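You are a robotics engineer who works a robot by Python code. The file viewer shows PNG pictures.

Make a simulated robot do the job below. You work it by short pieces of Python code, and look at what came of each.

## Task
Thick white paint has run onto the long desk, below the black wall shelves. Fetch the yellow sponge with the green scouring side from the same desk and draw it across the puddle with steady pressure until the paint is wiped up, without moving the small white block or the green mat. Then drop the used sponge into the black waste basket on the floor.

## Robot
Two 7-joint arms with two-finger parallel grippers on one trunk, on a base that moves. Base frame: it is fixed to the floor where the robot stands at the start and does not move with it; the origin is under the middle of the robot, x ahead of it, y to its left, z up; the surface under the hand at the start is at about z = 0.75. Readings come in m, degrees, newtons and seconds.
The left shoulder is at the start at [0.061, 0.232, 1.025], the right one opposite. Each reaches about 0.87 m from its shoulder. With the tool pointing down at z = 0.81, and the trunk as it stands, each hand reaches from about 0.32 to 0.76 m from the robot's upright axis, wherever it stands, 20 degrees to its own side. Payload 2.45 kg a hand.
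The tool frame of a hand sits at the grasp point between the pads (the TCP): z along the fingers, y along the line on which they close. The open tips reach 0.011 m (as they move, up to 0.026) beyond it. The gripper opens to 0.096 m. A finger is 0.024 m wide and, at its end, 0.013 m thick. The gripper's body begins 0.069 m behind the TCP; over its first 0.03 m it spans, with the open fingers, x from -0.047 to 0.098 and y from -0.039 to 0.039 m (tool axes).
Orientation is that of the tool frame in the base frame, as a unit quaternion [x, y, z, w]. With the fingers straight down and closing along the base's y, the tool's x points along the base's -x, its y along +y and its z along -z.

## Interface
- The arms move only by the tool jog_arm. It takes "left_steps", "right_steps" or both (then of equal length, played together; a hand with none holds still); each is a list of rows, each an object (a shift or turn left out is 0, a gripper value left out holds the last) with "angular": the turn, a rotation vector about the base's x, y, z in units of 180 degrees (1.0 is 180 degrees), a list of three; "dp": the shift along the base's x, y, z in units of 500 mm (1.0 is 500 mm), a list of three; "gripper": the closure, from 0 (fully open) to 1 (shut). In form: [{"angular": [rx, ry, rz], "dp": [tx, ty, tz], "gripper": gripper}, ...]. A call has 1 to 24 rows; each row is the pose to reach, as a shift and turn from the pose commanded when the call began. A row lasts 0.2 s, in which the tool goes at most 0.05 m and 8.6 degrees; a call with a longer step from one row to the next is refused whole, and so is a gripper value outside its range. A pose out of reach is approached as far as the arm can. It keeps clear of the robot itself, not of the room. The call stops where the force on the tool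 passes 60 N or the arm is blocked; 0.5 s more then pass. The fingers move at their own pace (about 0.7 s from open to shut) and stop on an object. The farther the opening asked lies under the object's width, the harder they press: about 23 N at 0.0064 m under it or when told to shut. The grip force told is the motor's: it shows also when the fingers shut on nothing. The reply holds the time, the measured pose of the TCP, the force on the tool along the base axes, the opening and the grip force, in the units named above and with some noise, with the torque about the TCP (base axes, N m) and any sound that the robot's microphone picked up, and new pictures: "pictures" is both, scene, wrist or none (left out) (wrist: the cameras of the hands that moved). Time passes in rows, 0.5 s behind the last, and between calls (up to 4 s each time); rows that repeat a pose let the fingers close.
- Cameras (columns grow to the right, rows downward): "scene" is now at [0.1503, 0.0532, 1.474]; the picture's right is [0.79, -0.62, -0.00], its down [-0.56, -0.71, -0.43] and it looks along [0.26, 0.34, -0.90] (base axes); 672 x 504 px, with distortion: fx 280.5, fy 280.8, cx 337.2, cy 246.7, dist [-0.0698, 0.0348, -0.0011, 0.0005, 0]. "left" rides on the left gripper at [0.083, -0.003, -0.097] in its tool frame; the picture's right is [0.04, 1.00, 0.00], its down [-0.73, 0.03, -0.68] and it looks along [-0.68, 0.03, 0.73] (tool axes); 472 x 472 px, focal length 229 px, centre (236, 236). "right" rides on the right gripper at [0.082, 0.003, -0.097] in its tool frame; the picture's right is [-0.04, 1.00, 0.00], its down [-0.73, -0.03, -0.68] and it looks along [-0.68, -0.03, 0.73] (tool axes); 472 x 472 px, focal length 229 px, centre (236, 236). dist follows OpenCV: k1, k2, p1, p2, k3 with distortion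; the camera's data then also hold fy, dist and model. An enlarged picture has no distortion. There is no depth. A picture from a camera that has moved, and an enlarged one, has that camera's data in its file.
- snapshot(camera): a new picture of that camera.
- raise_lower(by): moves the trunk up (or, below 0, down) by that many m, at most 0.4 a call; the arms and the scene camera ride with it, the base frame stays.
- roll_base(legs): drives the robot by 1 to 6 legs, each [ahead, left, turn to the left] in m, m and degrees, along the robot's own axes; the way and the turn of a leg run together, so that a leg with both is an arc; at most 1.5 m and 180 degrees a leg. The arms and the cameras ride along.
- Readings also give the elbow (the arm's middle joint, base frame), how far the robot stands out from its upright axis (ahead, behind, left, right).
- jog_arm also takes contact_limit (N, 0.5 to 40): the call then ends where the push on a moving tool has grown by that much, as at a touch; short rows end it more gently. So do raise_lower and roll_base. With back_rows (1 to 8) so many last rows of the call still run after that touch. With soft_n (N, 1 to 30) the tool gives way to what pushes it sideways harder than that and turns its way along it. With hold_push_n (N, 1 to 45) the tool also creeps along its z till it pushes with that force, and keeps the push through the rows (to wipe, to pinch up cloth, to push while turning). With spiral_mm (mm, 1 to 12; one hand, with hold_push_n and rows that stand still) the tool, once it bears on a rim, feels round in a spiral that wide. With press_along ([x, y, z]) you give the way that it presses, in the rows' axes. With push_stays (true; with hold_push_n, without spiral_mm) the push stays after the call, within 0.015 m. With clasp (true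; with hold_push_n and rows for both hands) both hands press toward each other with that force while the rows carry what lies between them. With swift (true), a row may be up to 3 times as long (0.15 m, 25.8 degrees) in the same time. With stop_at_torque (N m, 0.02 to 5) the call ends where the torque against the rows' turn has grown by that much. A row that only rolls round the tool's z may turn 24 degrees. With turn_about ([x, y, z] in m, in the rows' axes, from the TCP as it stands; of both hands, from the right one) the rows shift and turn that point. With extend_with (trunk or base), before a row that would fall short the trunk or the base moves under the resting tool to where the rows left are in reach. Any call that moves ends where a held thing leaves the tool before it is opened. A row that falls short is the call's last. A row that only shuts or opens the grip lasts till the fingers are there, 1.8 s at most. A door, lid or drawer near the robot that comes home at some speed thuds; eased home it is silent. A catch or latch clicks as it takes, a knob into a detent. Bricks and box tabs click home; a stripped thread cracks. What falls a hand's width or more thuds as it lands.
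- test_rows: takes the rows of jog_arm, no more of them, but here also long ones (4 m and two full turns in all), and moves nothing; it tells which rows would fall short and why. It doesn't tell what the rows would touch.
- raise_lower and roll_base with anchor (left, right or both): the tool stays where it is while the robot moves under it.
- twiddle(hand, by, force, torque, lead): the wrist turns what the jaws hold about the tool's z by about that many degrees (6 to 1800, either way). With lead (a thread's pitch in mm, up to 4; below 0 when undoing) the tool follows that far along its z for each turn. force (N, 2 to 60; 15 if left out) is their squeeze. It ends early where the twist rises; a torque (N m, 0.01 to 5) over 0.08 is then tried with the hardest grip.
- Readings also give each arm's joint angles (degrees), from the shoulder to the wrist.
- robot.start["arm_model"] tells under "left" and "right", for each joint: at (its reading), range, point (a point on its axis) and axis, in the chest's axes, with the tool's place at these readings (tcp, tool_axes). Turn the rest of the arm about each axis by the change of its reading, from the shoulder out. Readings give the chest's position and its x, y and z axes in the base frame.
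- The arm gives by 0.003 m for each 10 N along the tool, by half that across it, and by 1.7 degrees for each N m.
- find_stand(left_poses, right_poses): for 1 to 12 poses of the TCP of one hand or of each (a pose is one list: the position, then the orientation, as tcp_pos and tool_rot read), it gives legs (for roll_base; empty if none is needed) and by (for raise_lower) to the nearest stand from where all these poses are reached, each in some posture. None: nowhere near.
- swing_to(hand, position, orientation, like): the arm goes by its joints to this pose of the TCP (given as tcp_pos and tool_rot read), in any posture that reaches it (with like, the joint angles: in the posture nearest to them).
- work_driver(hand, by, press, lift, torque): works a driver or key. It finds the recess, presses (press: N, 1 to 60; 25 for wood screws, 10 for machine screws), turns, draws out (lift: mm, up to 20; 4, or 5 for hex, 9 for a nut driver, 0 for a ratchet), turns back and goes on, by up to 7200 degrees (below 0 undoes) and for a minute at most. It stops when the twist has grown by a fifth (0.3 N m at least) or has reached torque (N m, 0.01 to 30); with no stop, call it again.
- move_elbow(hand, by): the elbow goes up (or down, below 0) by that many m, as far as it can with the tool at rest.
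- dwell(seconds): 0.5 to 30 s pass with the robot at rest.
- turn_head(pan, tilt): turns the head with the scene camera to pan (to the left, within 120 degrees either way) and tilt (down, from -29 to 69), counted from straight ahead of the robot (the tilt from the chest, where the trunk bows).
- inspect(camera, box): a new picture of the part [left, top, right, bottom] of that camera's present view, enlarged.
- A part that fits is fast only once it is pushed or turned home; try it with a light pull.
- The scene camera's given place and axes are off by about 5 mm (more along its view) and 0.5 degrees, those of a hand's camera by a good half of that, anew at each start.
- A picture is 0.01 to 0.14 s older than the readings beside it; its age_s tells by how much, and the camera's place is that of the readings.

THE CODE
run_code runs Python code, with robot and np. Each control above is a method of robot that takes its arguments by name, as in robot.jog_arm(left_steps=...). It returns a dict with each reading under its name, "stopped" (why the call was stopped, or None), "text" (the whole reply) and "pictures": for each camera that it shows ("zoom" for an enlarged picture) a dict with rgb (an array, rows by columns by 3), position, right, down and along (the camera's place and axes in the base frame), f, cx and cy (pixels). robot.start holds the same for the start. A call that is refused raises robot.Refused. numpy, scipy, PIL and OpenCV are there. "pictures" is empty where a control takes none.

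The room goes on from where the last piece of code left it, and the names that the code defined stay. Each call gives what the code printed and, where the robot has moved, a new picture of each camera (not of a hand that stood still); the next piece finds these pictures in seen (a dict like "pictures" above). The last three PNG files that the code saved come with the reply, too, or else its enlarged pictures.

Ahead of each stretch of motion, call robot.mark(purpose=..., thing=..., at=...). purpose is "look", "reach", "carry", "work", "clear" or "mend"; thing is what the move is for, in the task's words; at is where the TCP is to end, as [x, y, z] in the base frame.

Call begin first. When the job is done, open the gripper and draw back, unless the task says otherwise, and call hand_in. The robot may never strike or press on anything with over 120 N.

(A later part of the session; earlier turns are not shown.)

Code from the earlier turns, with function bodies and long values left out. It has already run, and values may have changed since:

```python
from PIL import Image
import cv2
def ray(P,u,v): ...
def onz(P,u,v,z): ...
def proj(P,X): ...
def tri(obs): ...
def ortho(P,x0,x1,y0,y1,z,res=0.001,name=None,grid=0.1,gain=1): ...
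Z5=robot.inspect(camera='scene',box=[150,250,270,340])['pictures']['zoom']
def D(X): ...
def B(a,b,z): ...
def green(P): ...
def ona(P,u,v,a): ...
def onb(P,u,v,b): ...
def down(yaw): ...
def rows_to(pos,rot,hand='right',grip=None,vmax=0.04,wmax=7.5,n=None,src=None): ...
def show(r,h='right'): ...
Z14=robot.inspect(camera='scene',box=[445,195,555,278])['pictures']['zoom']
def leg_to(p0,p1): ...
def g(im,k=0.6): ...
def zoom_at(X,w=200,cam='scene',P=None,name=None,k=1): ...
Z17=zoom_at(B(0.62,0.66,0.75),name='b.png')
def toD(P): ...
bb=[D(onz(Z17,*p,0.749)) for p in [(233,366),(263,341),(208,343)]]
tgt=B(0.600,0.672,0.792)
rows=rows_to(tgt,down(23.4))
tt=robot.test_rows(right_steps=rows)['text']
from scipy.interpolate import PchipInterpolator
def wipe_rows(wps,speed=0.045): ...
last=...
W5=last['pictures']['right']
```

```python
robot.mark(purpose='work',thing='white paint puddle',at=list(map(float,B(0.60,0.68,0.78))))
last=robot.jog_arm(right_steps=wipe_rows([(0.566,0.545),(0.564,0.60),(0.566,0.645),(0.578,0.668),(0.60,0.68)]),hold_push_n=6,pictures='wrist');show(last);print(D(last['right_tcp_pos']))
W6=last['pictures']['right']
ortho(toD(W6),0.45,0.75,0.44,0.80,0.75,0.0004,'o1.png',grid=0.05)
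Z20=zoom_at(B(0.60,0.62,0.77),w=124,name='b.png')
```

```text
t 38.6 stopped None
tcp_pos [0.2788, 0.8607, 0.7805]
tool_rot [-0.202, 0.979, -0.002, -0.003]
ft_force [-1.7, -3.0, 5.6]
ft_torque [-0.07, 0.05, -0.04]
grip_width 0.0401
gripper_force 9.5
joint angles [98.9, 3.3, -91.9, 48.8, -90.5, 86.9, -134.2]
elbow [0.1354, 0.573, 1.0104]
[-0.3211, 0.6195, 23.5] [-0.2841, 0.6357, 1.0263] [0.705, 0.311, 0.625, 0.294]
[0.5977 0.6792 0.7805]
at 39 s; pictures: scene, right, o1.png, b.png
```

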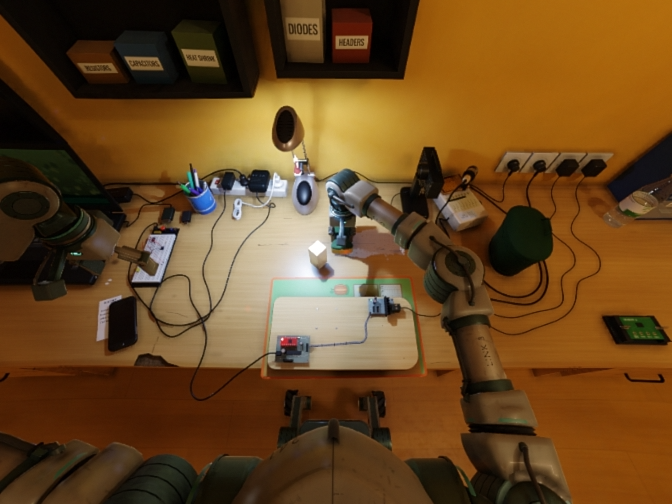

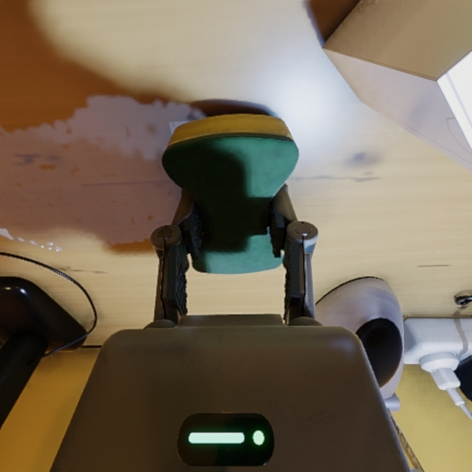

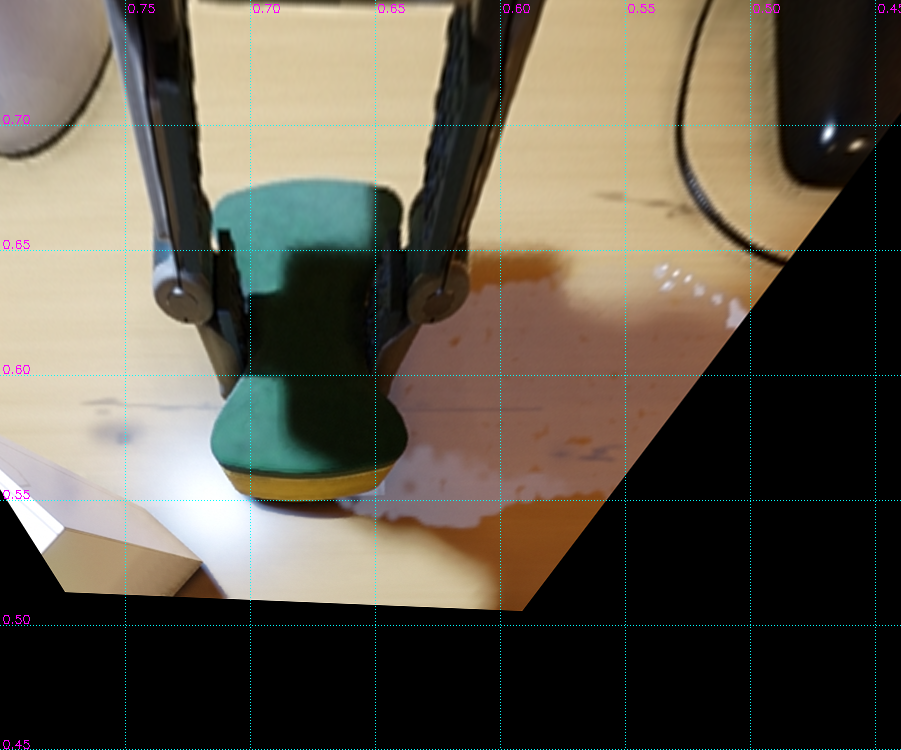

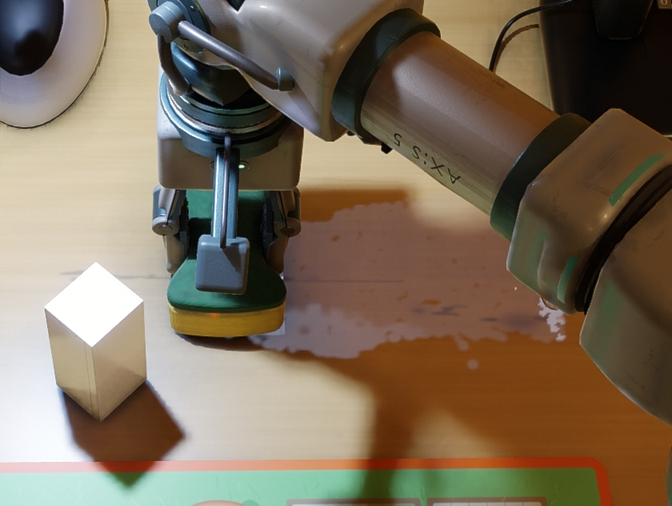

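```python
Z21=robot.inspect(camera='right',box=[0,80,200,280])['pictures']['zoom']
Image.fromarray(g(Z21['rgb'],0.8)).resize((944,944),Image.BICUBIC).save('a.png')
Z22=zoom_at(B(0.60,0.55,0.75),w=80)
Image.fromarray(g(Z22['rgb'],0.8)).resize((1008,759),Image.BICUBIC).save('b.png')
ortho(toD(Z22),0.45,0.75,0.40,0.76,0.75,0.0004,'o1.png',grid=0.05)
```

```text
at 39 s; pictures: a.png, b.png, o1.png
```

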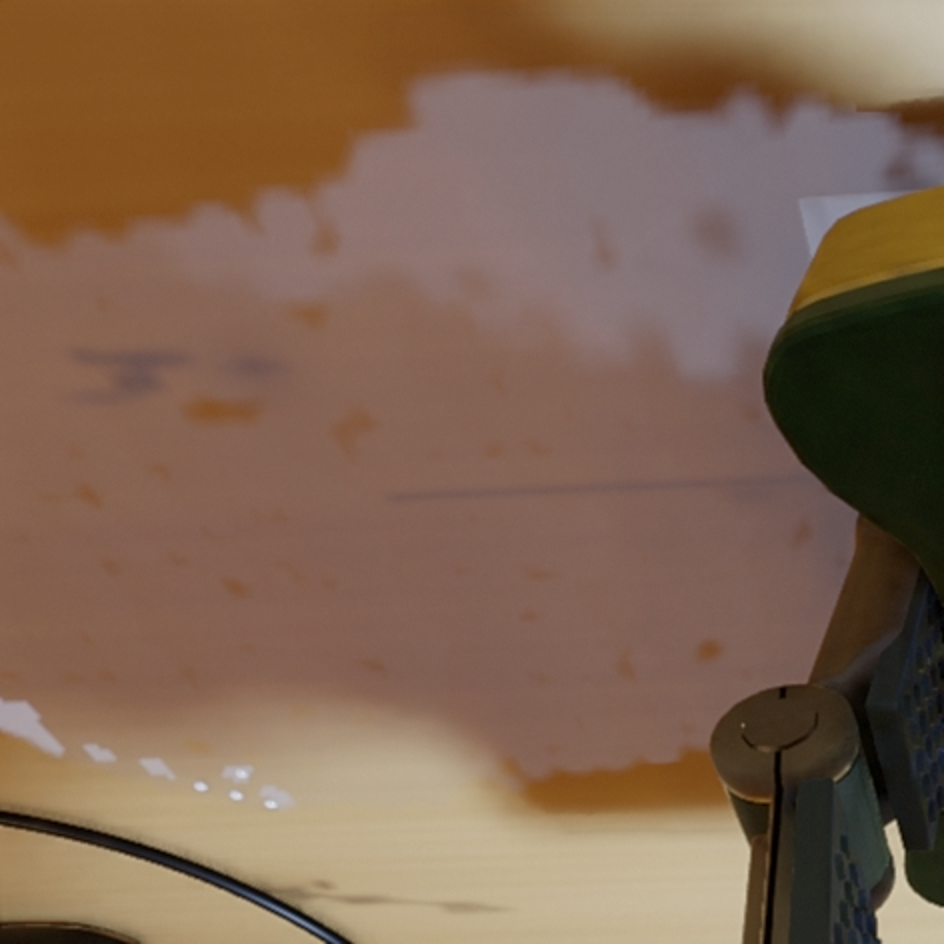

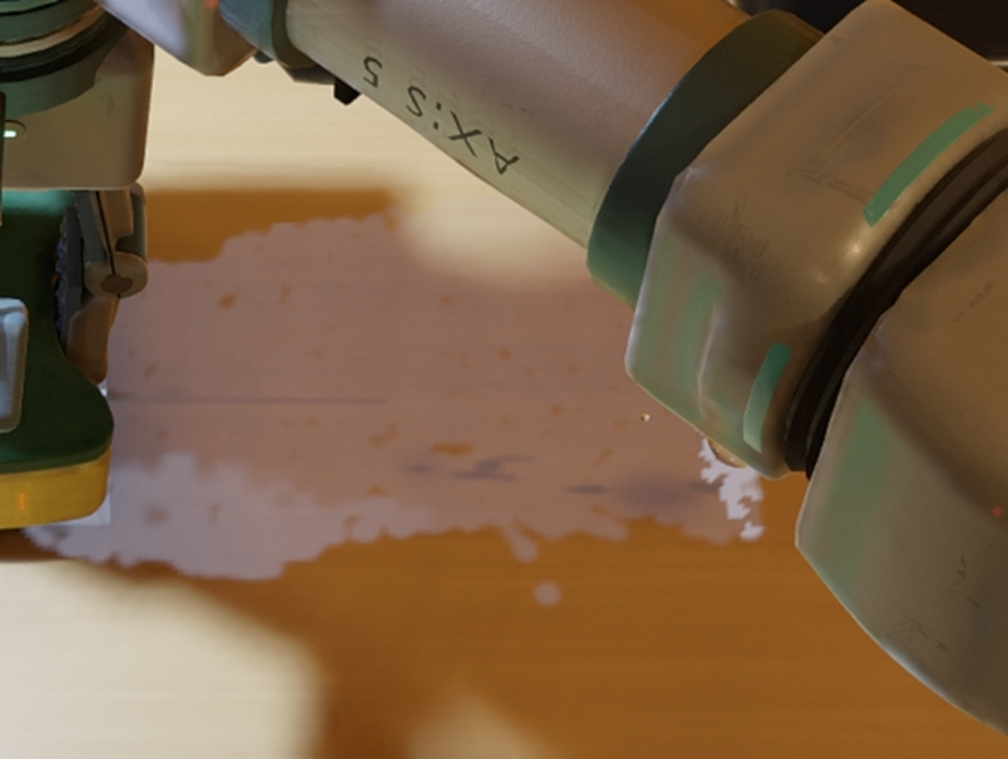

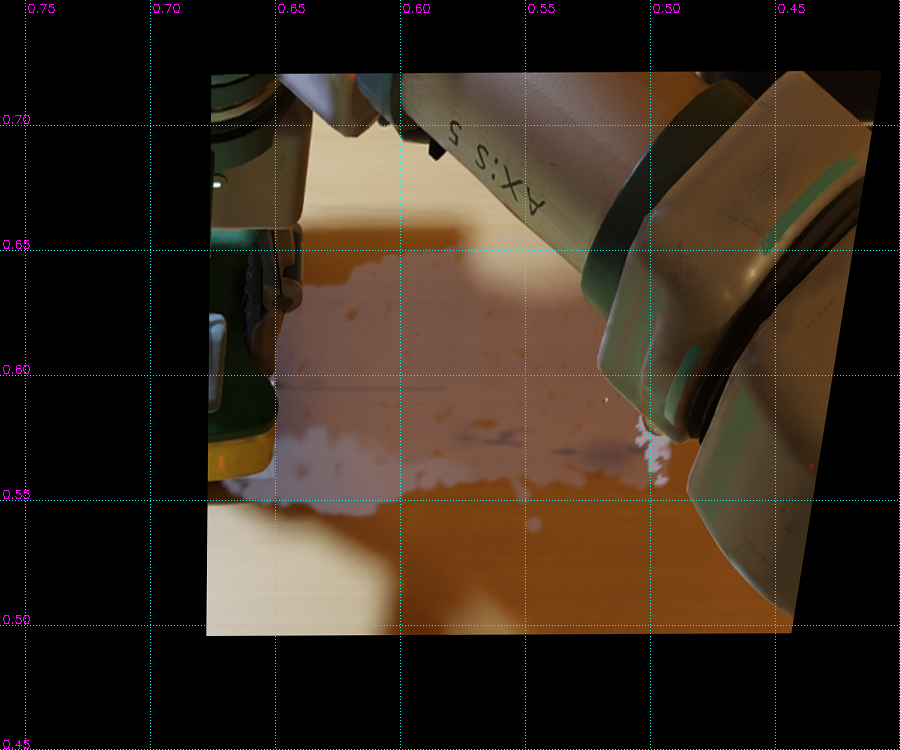

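```python
robot.mark(purpose='work',thing='white paint puddle',at=list(map(float,B(0.568,0.555,0.78))))
last=robot.jog_arm(right_steps=wipe_rows([(0.576,0.668),(0.566,0.64),(0.565,0.60),(0.568,0.555)],speed=0.03),hold_push_n=7,pictures='wrist');show(last);print(D(last['right_tcp_pos']))
W7=last['pictures']['right']
ortho(toD(W7),0.45,0.75,0.40,0.80,0.75,0.0004,'o1.png',grid=0.05)
Z20=zoom_at(B(0.60,0.60,0.77),w=124,name='b.png')
Z21=robot.inspect(camera='right',box=[0,80,200,280])['pictures']['zoom']
Image.fromarray(g(Z21['rgb'],0.8)).resize((944,944),Image.BICUBIC).save('a.png')
```

```text
t 44.2 stopped None
tcp_pos [0.3, 0.7386, 0.7797]
tool_rot [-0.203, 0.979, 0.003, -0.001]
ft_force [-1.9, 4.7, 7.2]
ft_torque [0.14, 0.07, 0.01]
grip_width 0.0404
gripper_force 9.3
joint angles [98.8, 26.0, -91.8, 73.8, -91.1, 86.0, -132.1]
elbow [0.168, 0.4445, 1.0111]
[-0.321, 0.6195, 23.5] [-0.2841, 0.6364, 1.0265] [0.674, 0.311, 0.626, 0.423]
[0.5687 0.5587 0.7797]
at 45 s; pictures: scene, right, o1.png, b.png, a.png
```

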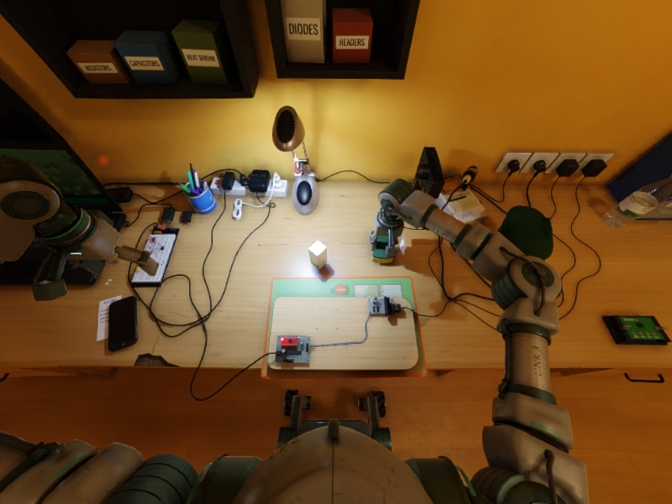

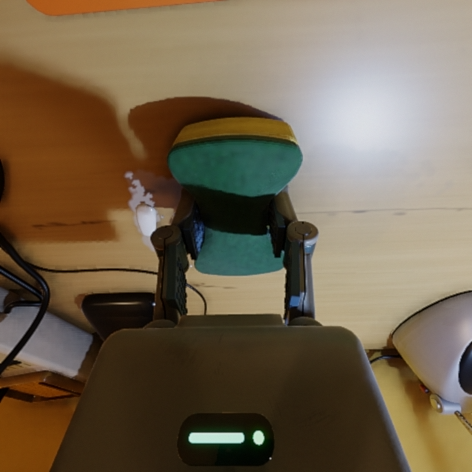

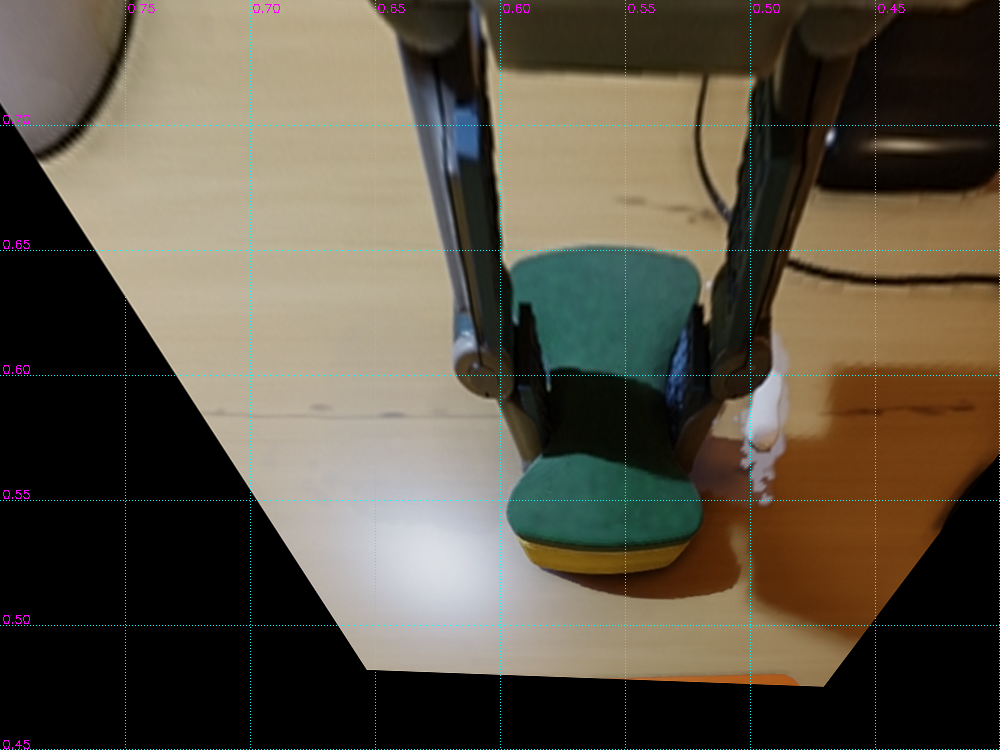

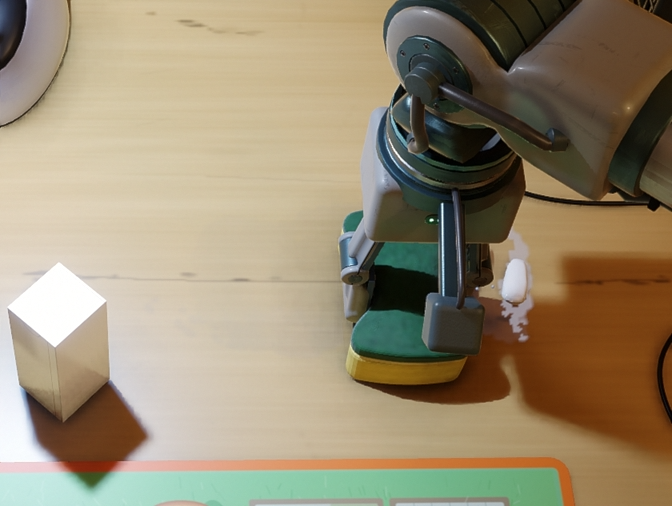

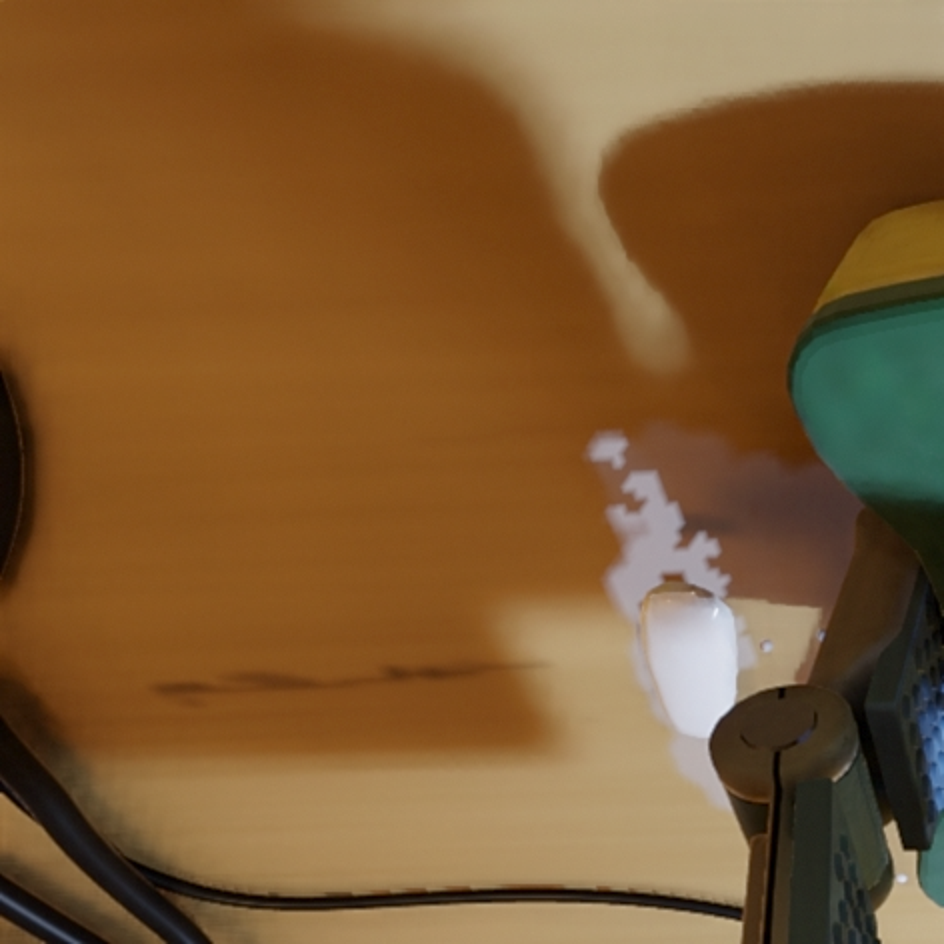

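```python
def path_rows(pts):
    p=D(last['right_tcp_pos'])
    return [{'dp':list(map(float,B(*(np.array(q)-p))/0.5))} for q in pts]
robot.mark(purpose='work',thing='white paint puddle',at=list(map(float,B(0.578,0.482,0.785))))
last=robot.jog_arm(right_steps=path_rows([(0.569,0.558,0.79),(0.57,0.55,0.802),(0.573,0.525,0.808),(0.576,0.50,0.806),(0.578,0.488,0.799),(0.578,0.485,0.792),(0.578,0.485,0.788)]));print(D(last['right_tcp_pos']),last['right_ft_force'],last['stopped'])
robot.mark(purpose='work',thing='white paint puddle',at=list(map(float,B(0.61,0.565,0.78))))
rows=[{'dp':[0,0,0]}]*4+wipe_rows([(0.586,0.50),(0.603,0.53),(0.611,0.565)],speed=0.024)
last=robot.jog_arm(right_steps=rows[-24:],hold_push_n=7);print(D(last['right_tcp_pos']),last['right_ft_force'],last['stopped'])
robot.mark(purpose='work',thing='white paint puddle',at=list(map(float,B(0.605,0.68,0.78))))
last=robot.jog_arm(right_steps=wipe_rows([(0.61,0.62),(0.605,0.68)],speed=0.035),hold_push_n=7,pictures='wrist');show(last);print(D(last['right_tcp_pos']))
W8=last['pictures']['right']
ortho(toD(W8),0.45,0.75,0.40,0.80,0.75,0.0004,'o1.png',grid=0.05)
Z20=zoom_at(B(0.60,0.60,0.77),w=124,name='b.png')
Z21=robot.inspect(camera='right',box=[0,80,200,280])['pictures']['zoom']
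Image.fromarray(g(Z21['rgb'],0.8)).resize((944,944),Image.BICUBIC).save('a.png')
```

```text
[0.5785 0.4822 0.7851] [0.0, 0.3, 2.2] None
[0.6115 0.5637 0.7794] [1.3, -3.4, 7.2] None
t 55.6 stopped None
tcp_pos [0.2849, 0.8632, 0.7807]
tool_rot [-0.201, 0.98, -0.003, 0.001]
ft_force [1.6, -2.1, 7.1]
ft_torque [-0.15, -0.1, -0.02]
grip_width 0.0399
gripper_force 9.6
joint angles [98.4, 2.1, -91.0, 46.0, -91.7, 87.2, -135.7]
elbow [0.1291, 0.5791, 1.0056]
[-0.321, 0.6195, 23.5] [-0.2834, 0.6346, 1.0264] [0.711, 0.311, 0.625, 0.291]
[0.6043 0.6791 0.7807]
at 56 s; pictures: scene, right, o1.png, b.png, a.png
```

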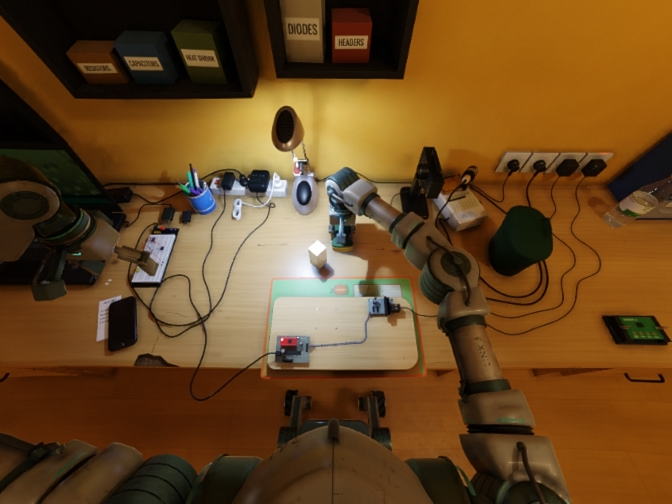

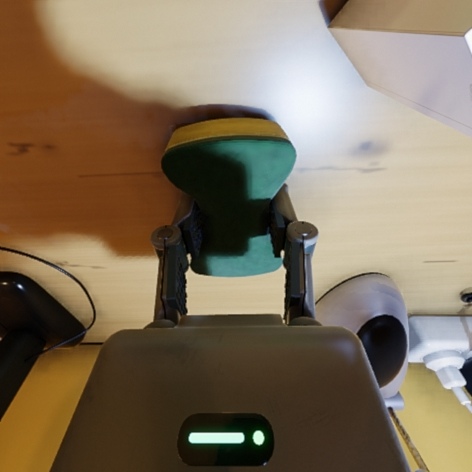

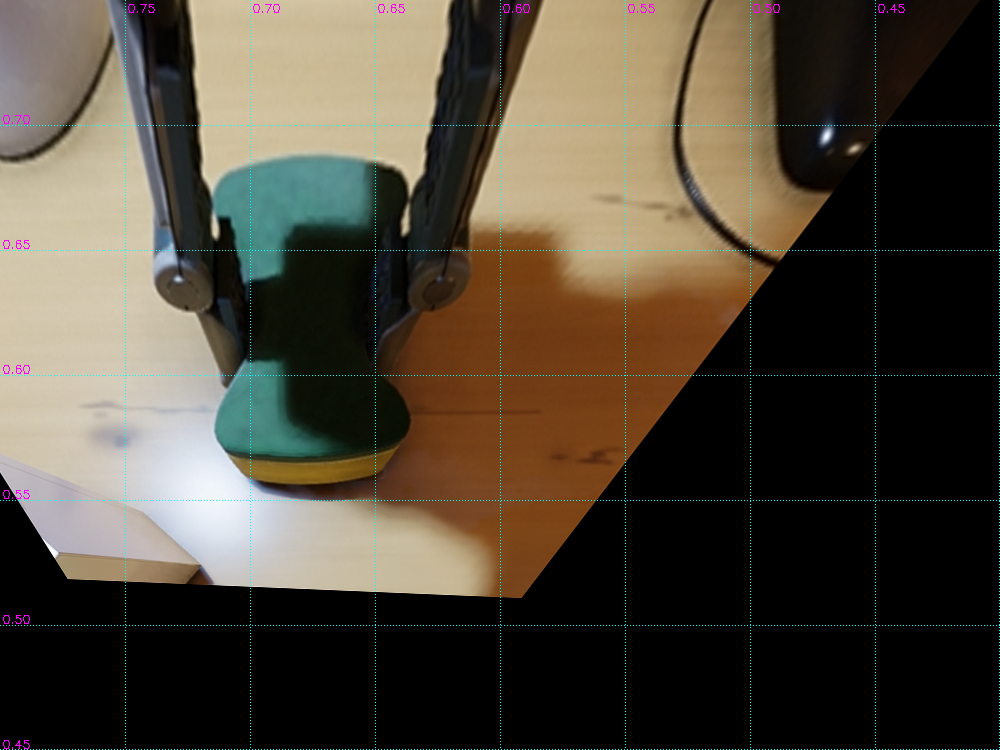

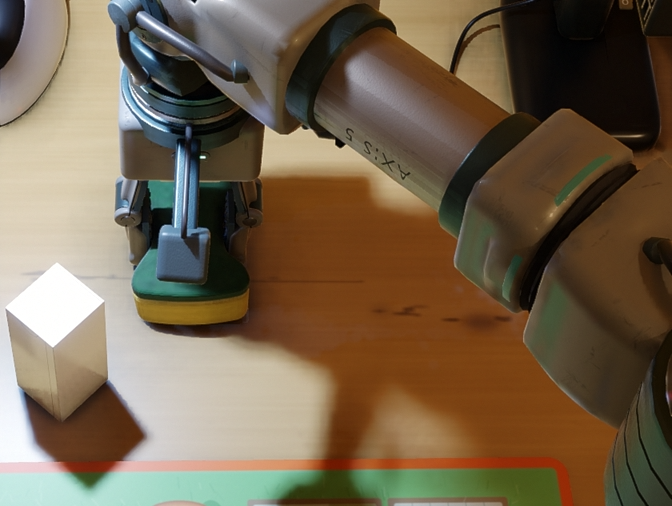

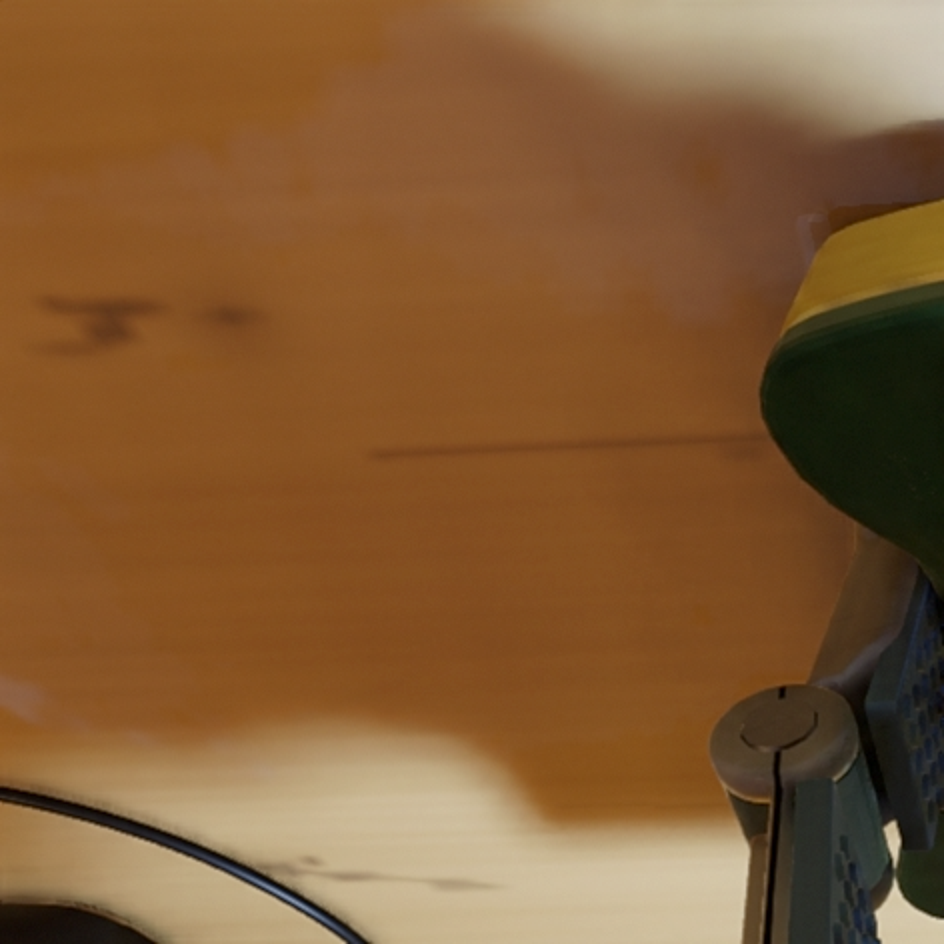

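```python
robot.mark(purpose='work',thing='white paint puddle',at=list(map(float,B(0.575,0.555,0.78))))
last=robot.jog_arm(right_steps=wipe_rows([(0.58,0.668),(0.569,0.64),(0.569,0.60),(0.575,0.555)],speed=0.035),hold_push_n=7,pictures='wrist');show(last);print(D(last['right_tcp_pos']))
W9=last['pictures']['right']
Z20=zoom_at(B(0.60,0.60,0.77),w=124,name='b.png')
Z21=robot.inspect(camera='right',box=[20,100,220,300])['pictures']['zoom']
Image.fromarray(g(Z21['rgb'],0.8)).resize((944,944),Image.BICUBIC).save('a.png')
Z22=robot.inspect(camera='right',box=[272,90,472,290])['pictures']['zoom']
Image.fromarray(g(Z22['rgb'],1.2)).resize((944,944),Image.BICUBIC).save('c.png')
```

```text
t 60.3 stopped None
tcp_pos [0.305, 0.742, 0.7792]
tool_rot [-0.203, 0.979, 0.004, -0.001]
ft_force [-2.5, 3.9, 6.7]
ft_torque [0.11, 0.08, -0.01]
grip_width 0.0403
gripper_force 8.8
joint angles [98.2, 25.1, -90.7, 71.8, -91.8, 86.6, -133.1]
elbow [0.167, 0.4473, 1.0034]
[-0.321, 0.6195, 23.5] [-0.2836, 0.6374, 1.0263] [0.68, 0.311, 0.626, 0.417]
[0.5746 0.5598 0.7792]
at 60 s; pictures: scene, right, b.png, a.png, c.png
```

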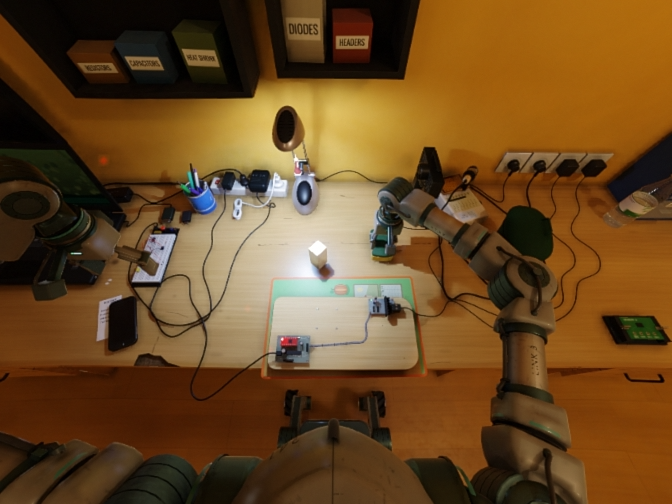

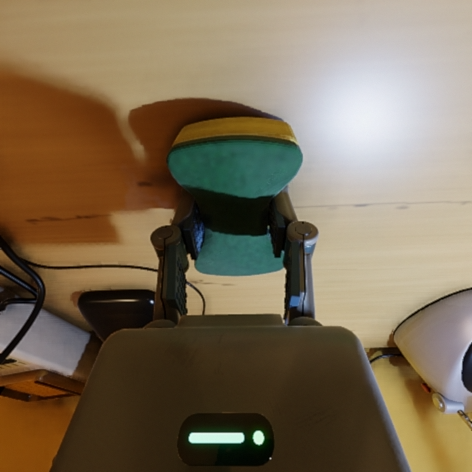

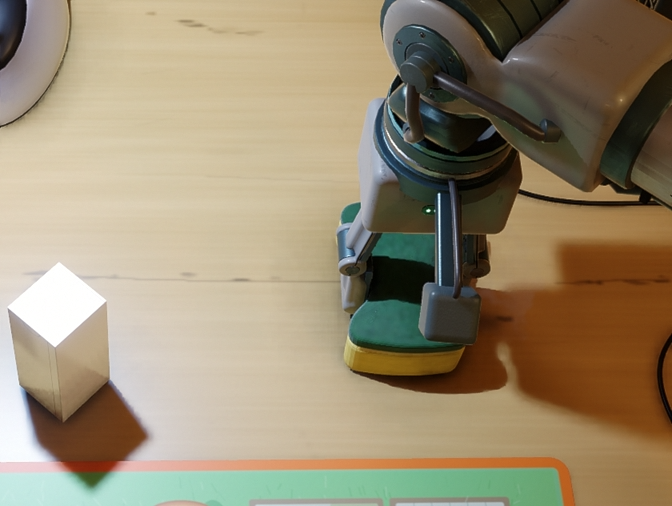

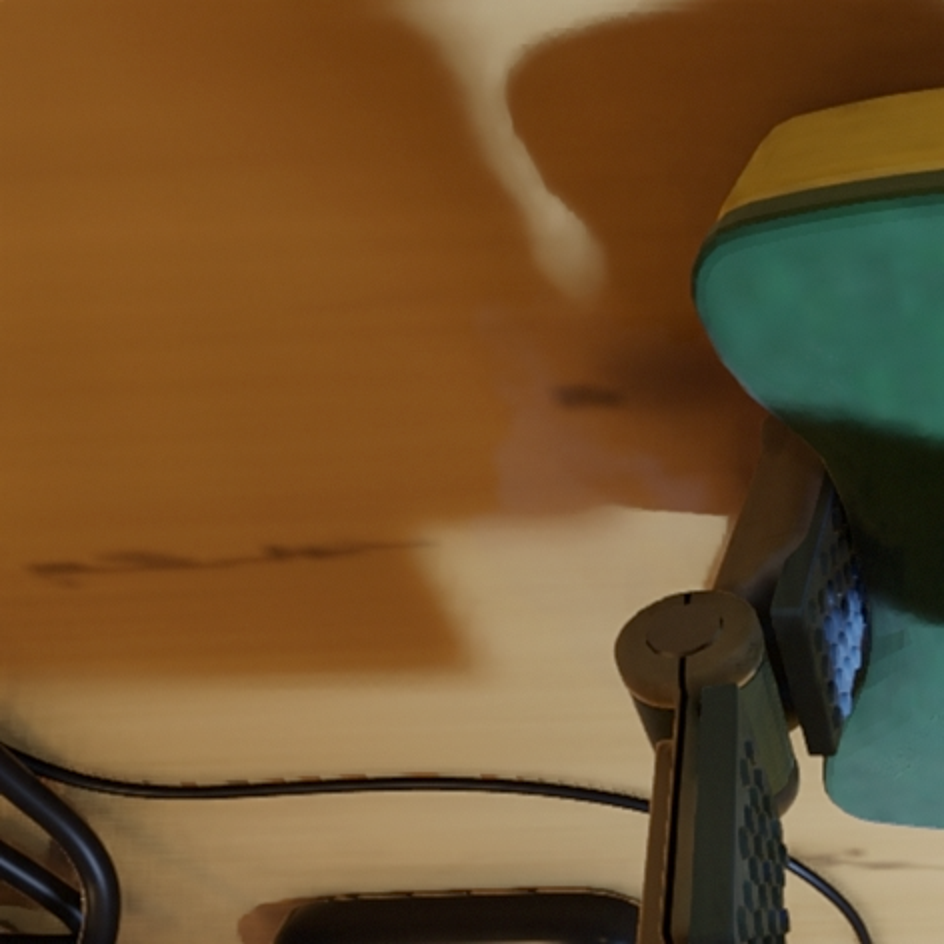

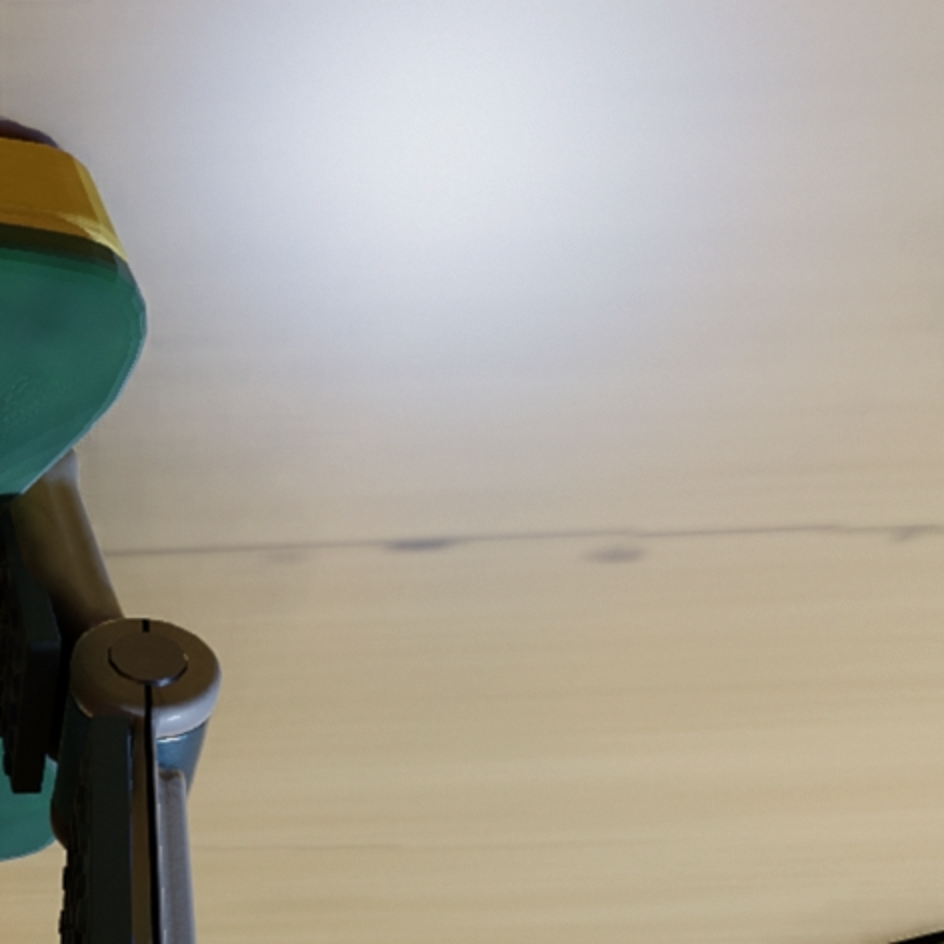

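```python
robot.mark(purpose='work',thing='white paint puddle',at=list(map(float,B(0.578,0.478,0.78))))
last=robot.jog_arm(right_steps=wipe_rows([(0.585,0.53),(0.585,0.505),(0.577,0.476)],speed=0.03),hold_push_n=7);print(D(last['right_tcp_pos']),last['right_ft_force'],last['stopped'])
p=D(last['right_tcp_pos']);e=np.array([0.42,0.45,0.95])
robot.mark(purpose='carry',thing='used sponge',at=list(map(float,B(*e))))
c1=p+[0,0,0.13];n=10;pts=[]
for i in range(1,n+1):
    f=0.5-0.5*np.cos(np.pi*i/n);pts.append((1-f)**2*p+2*f*(1-f)*c1+f*f*e)
last=robot.jog_arm(right_steps=path_rows(pts),pictures='both');show(last);print(D(last['right_tcp_pos']))
Z23=zoom_at(B(0.60,0.60,0.77),w=124,name='b.png')
Z24=robot.inspect(camera='right',box=[262,100,442,280])['pictures']['zoom']
Image.fromarray(g(Z24['rgb'],1.2)).resize((944,944),Image.BICUBIC).save('c.png')
from scipy.optimize import least_squares
obs=[(Z5,p) for p in [(238,191),(300,181),(350,188),(385,211),(400,245)]]+[(Z14,p) for p in [(248,204),(300,210),(350,231),(400,267),(443,332)]]
def res(x): return [np.linalg.norm(D(onz(P,*p,x[2]))[:2]-x[:2])-x[3] for P,p in obs]
s=least_squares(res,[0.5,-1.05,0.3,0.13]);print(s.x,s.fun)
for z in (0.28,0.32,0.36):
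    s=least_squares(lambda x:res(np.array([x[0],x[1],z,x[2]])),[0.5,-1.05,0.13]);print(z,s.x,np.abs(s.fun).max())
```

```text
[0.5772 0.4758 0.7798] [-0.2, 4.1, 6.6] None
t 66.5 stopped None
tcp_pos [0.2087, 0.5774, 0.9459]
tool_rot [-0.201, 0.979, -0.001, -0.001]
ft_force [-0.2, 0.9, -1.2]
ft_torque [0.0, -0.02, -0.01]
grip_width 0.0393
gripper_force 7.5
joint angles [113.8, 54.2, -82.8, 110.2, -77.1, 103.4, -121.8]
elbow [0.1312, 0.2748, 1.0767]
[-0.3211, 0.6194, 23.5] [-0.2811, 0.6344, 1.0255] [0.525, 0.312, 0.623, 0.563]
[0.4208 0.447  0.9459]
[ 0.682  -1.5433 -0.2163  0.163 ] [ 0.0138  0.001  -0.0026 -0.0018  0.0014  0.0016 -0.0029 -0.0074 -0.0057
  0.0024]
0.28 [ 0.5153 -1.1081  0.1302] 0.01743677241527046
0.32 [ 0.5016 -1.0728  0.1278] 0.01900175391698189
0.36 [ 0.4879 -1.0375  0.1254] 0.020547092343746173
at 66 s; pictures: scene, right, b.png, c.png
```

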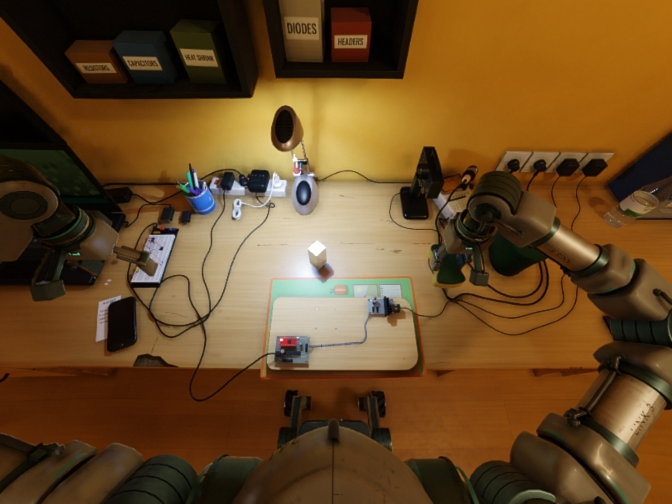

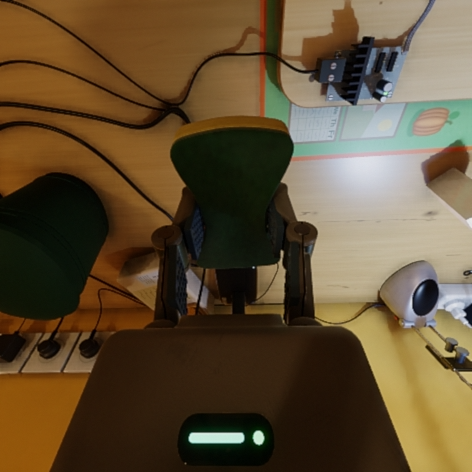

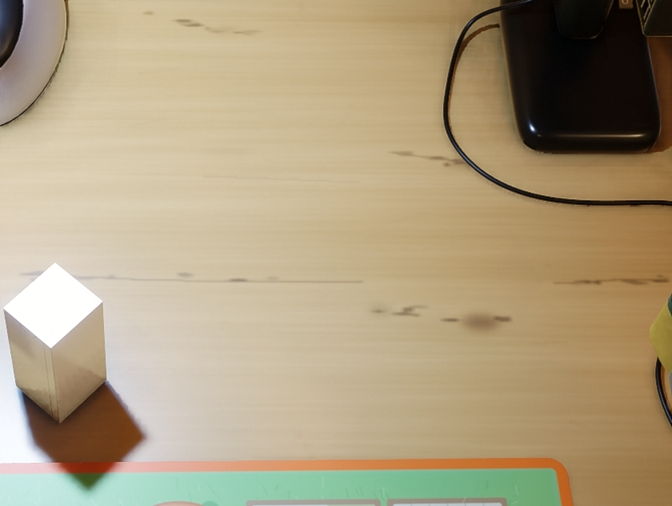

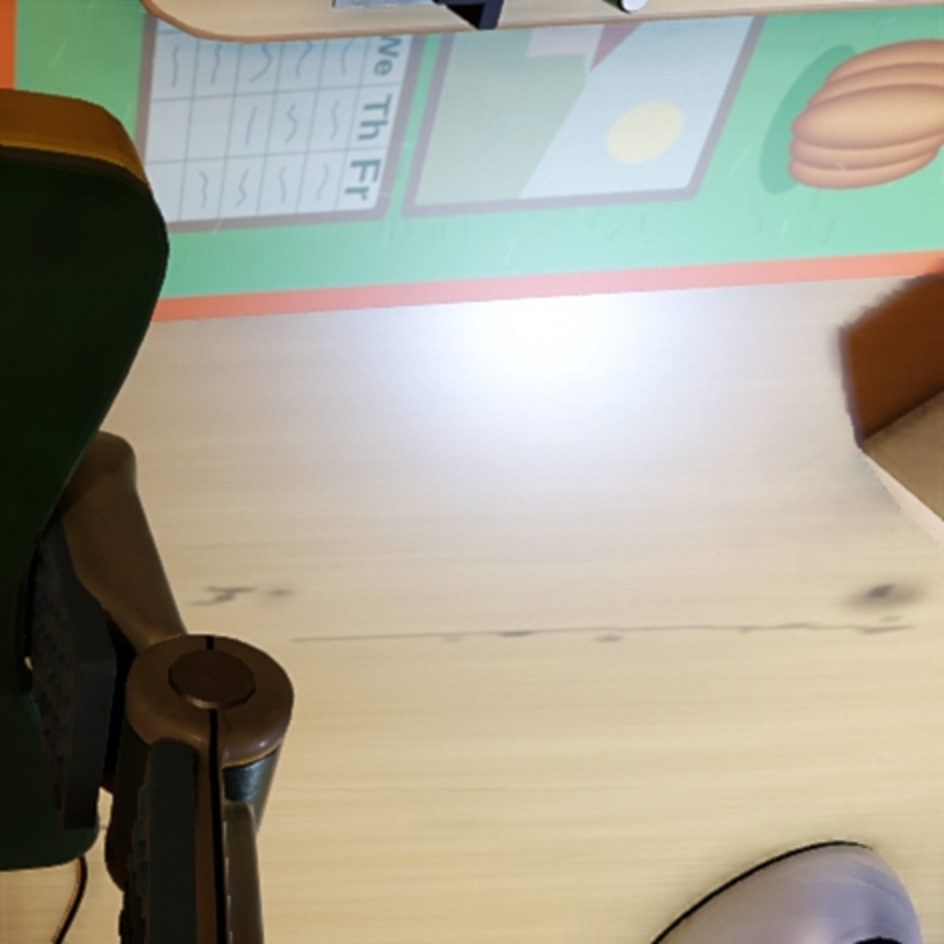

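```python
ims=[]
for b in (0.66,0.50):
    Z=zoom_at(B(0.60,b,0.75),w=84);im=Z['rgb'].astype(float)
    hp=im[...,2]-cv2.GaussianBlur(im[...,2],(0,0),12)
    ims.append(np.hstack([Z['rgb'],np.repeat(np.clip(128+4*cv2.GaussianBlur(hp,(0,0),1),0,255).astype('u1')[...,None],3,2)]))
Image.fromarray(np.vstack(ims)).save('a.png')
print('block',D(onz(Z23,60,423,0.749)),bb[0],'mat',D(onz(Z23,570,461,0.749)),D(onz(Z17,546,390,0.749)))
```

```text
block [0.5038 0.7519 0.749 ] [0.5036 0.7531 0.749 ] mat [0.4822 0.4786 0.749 ] [0.4817 0.4804 0.749 ]
at 66 s; pictures: a.png
```

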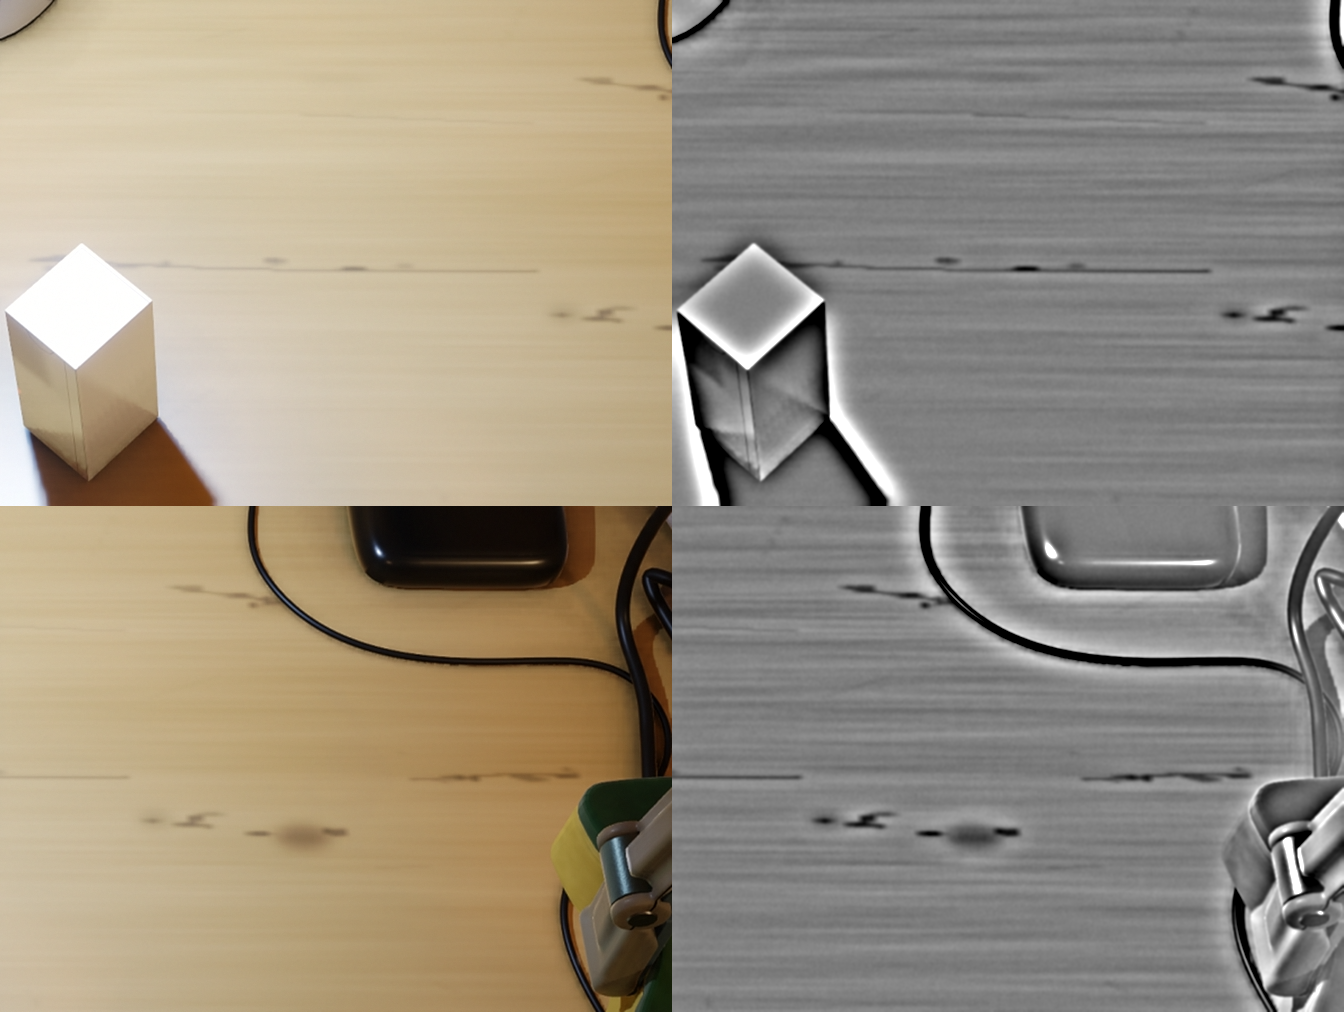

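```python
p0=last['robot x, y, heading'];p1=[*B(-0.115,0.52,0)[:2],23.4];p2=[*B(-0.12,-0.45,0)[:2],23.4];p3=[*B(-0.09,-0.74,0)[:2],23.4]
legs=[leg_to(p0,p1),leg_to(p1,p2),leg_to(p2,p3)];print(legs)
robot.mark(purpose='carry',thing='used sponge',at=list(map(float,B(0.38,-0.99,0.946))))
last=robot.roll_base(legs=legs);show(last);S5=last['pictures']['scene'];print(D(last['right_tcp_pos']),D(last['right_elbow']))
```

```text
[[-0.06645594906641973, -0.17592349840586044, -0.10000000000000142], [-0.005000000000000025, -0.9700000000000001, 0.0], [0.030000000000000027, -0.29, 0.0]]
t 74.8 stopped None
tcp_pos [0.7449, -0.7442, 0.9457]
tool_rot [-0.206, 0.979, 0.0, -0.001]
ft_force [0.4, 0.3, 0.3]
ft_torque [0.02, 0.01, 0.04]
grip_width 0.0393
gripper_force 8.1
joint angles [113.7, 54.3, -82.9, 110.1, -77.1, 103.4, -121.9]
elbow [0.6657, -1.0452, 1.076]
[0.2138, -0.707, 23.8] [0.2519, -0.689, 1.026] [0.525, 0.306, 0.623, 0.564]
[ 0.3881 -0.9788  0.9457] [ 0.1959 -1.2236  1.076 ]
at 75 s; pictures: scene, right, left
```

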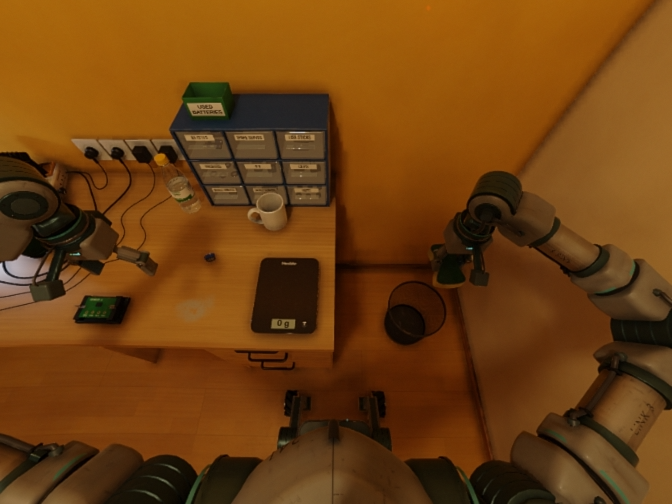

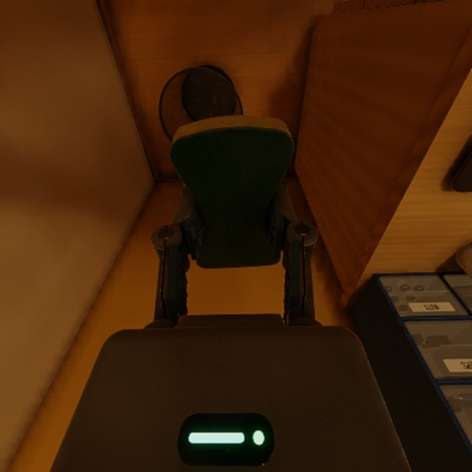

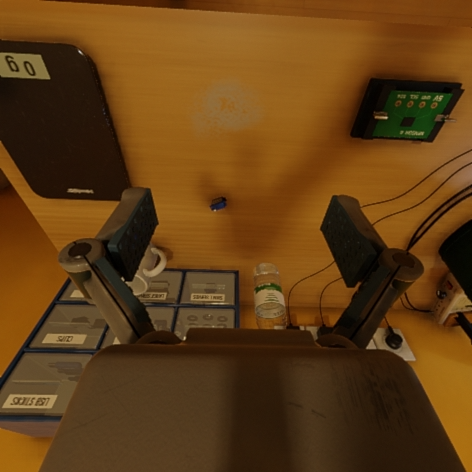

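```python
Z25=robot.inspect(camera='scene',box=[360,270,472,354])['pictures']['zoom'];Image.fromarray(g(Z25['rgb'])).save('a.png')
W10=seen['right']
print('bottom',D(onz(S5,405,324.5,0.0)))
obs=[(S5,p) for p in [(414,281),(446,312),(388,304),(420,337),(436,290),(396,287)]]+[(W10,p) for p in [(160,108),(200,66),(242,112),(172,77),(228,76)]]+[(Z5,p) for p in [(238,191),(300,181),(350,188),(385,211),(400,245)]]
s=least_squares(res,[0.5,-1.05,0.3,0.13]);print(s.x,s.fun)
print('wall',D(onz(S5,480,400,0)),'desk end',D(onz(S5,334,348,.75)))
for z in (0.42,0.46,0.5):
    print(z,robot.test_rows(right_steps=rows_to(B(s.x[0],s.x[1],z),down(23.4)))['text'])
```

```text
bottom [ 0.5292 -1.0896  0.    ]
[ 0.5015 -1.0735  0.3383  0.1241] [ 0.0016 -0.0076  0.006  -0.0012 -0.0026  0.0056 -0.0005  0.0011 -0.015
  0.0017  0.0017  0.002   0.0003  0.0017  0.0027  0.0025]
wall [ 0.1656 -1.4083  0.    ] desk end [ 0.2482 -0.7222  0.75  ]
0.42 right hand would fall short: row 21, 22 (row 21: joint 7 at its end (1 is at the shoulder); short by 0.009 m and 0.0 degrees; the last pose is in reach with the trunk moved by -0.1 m; with extend_with the robot looks for a place from which the rows are in reach)
0.46 every row is in reach
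0.5 every row is in reach
at 75 s; pictures: scene, a.png
```

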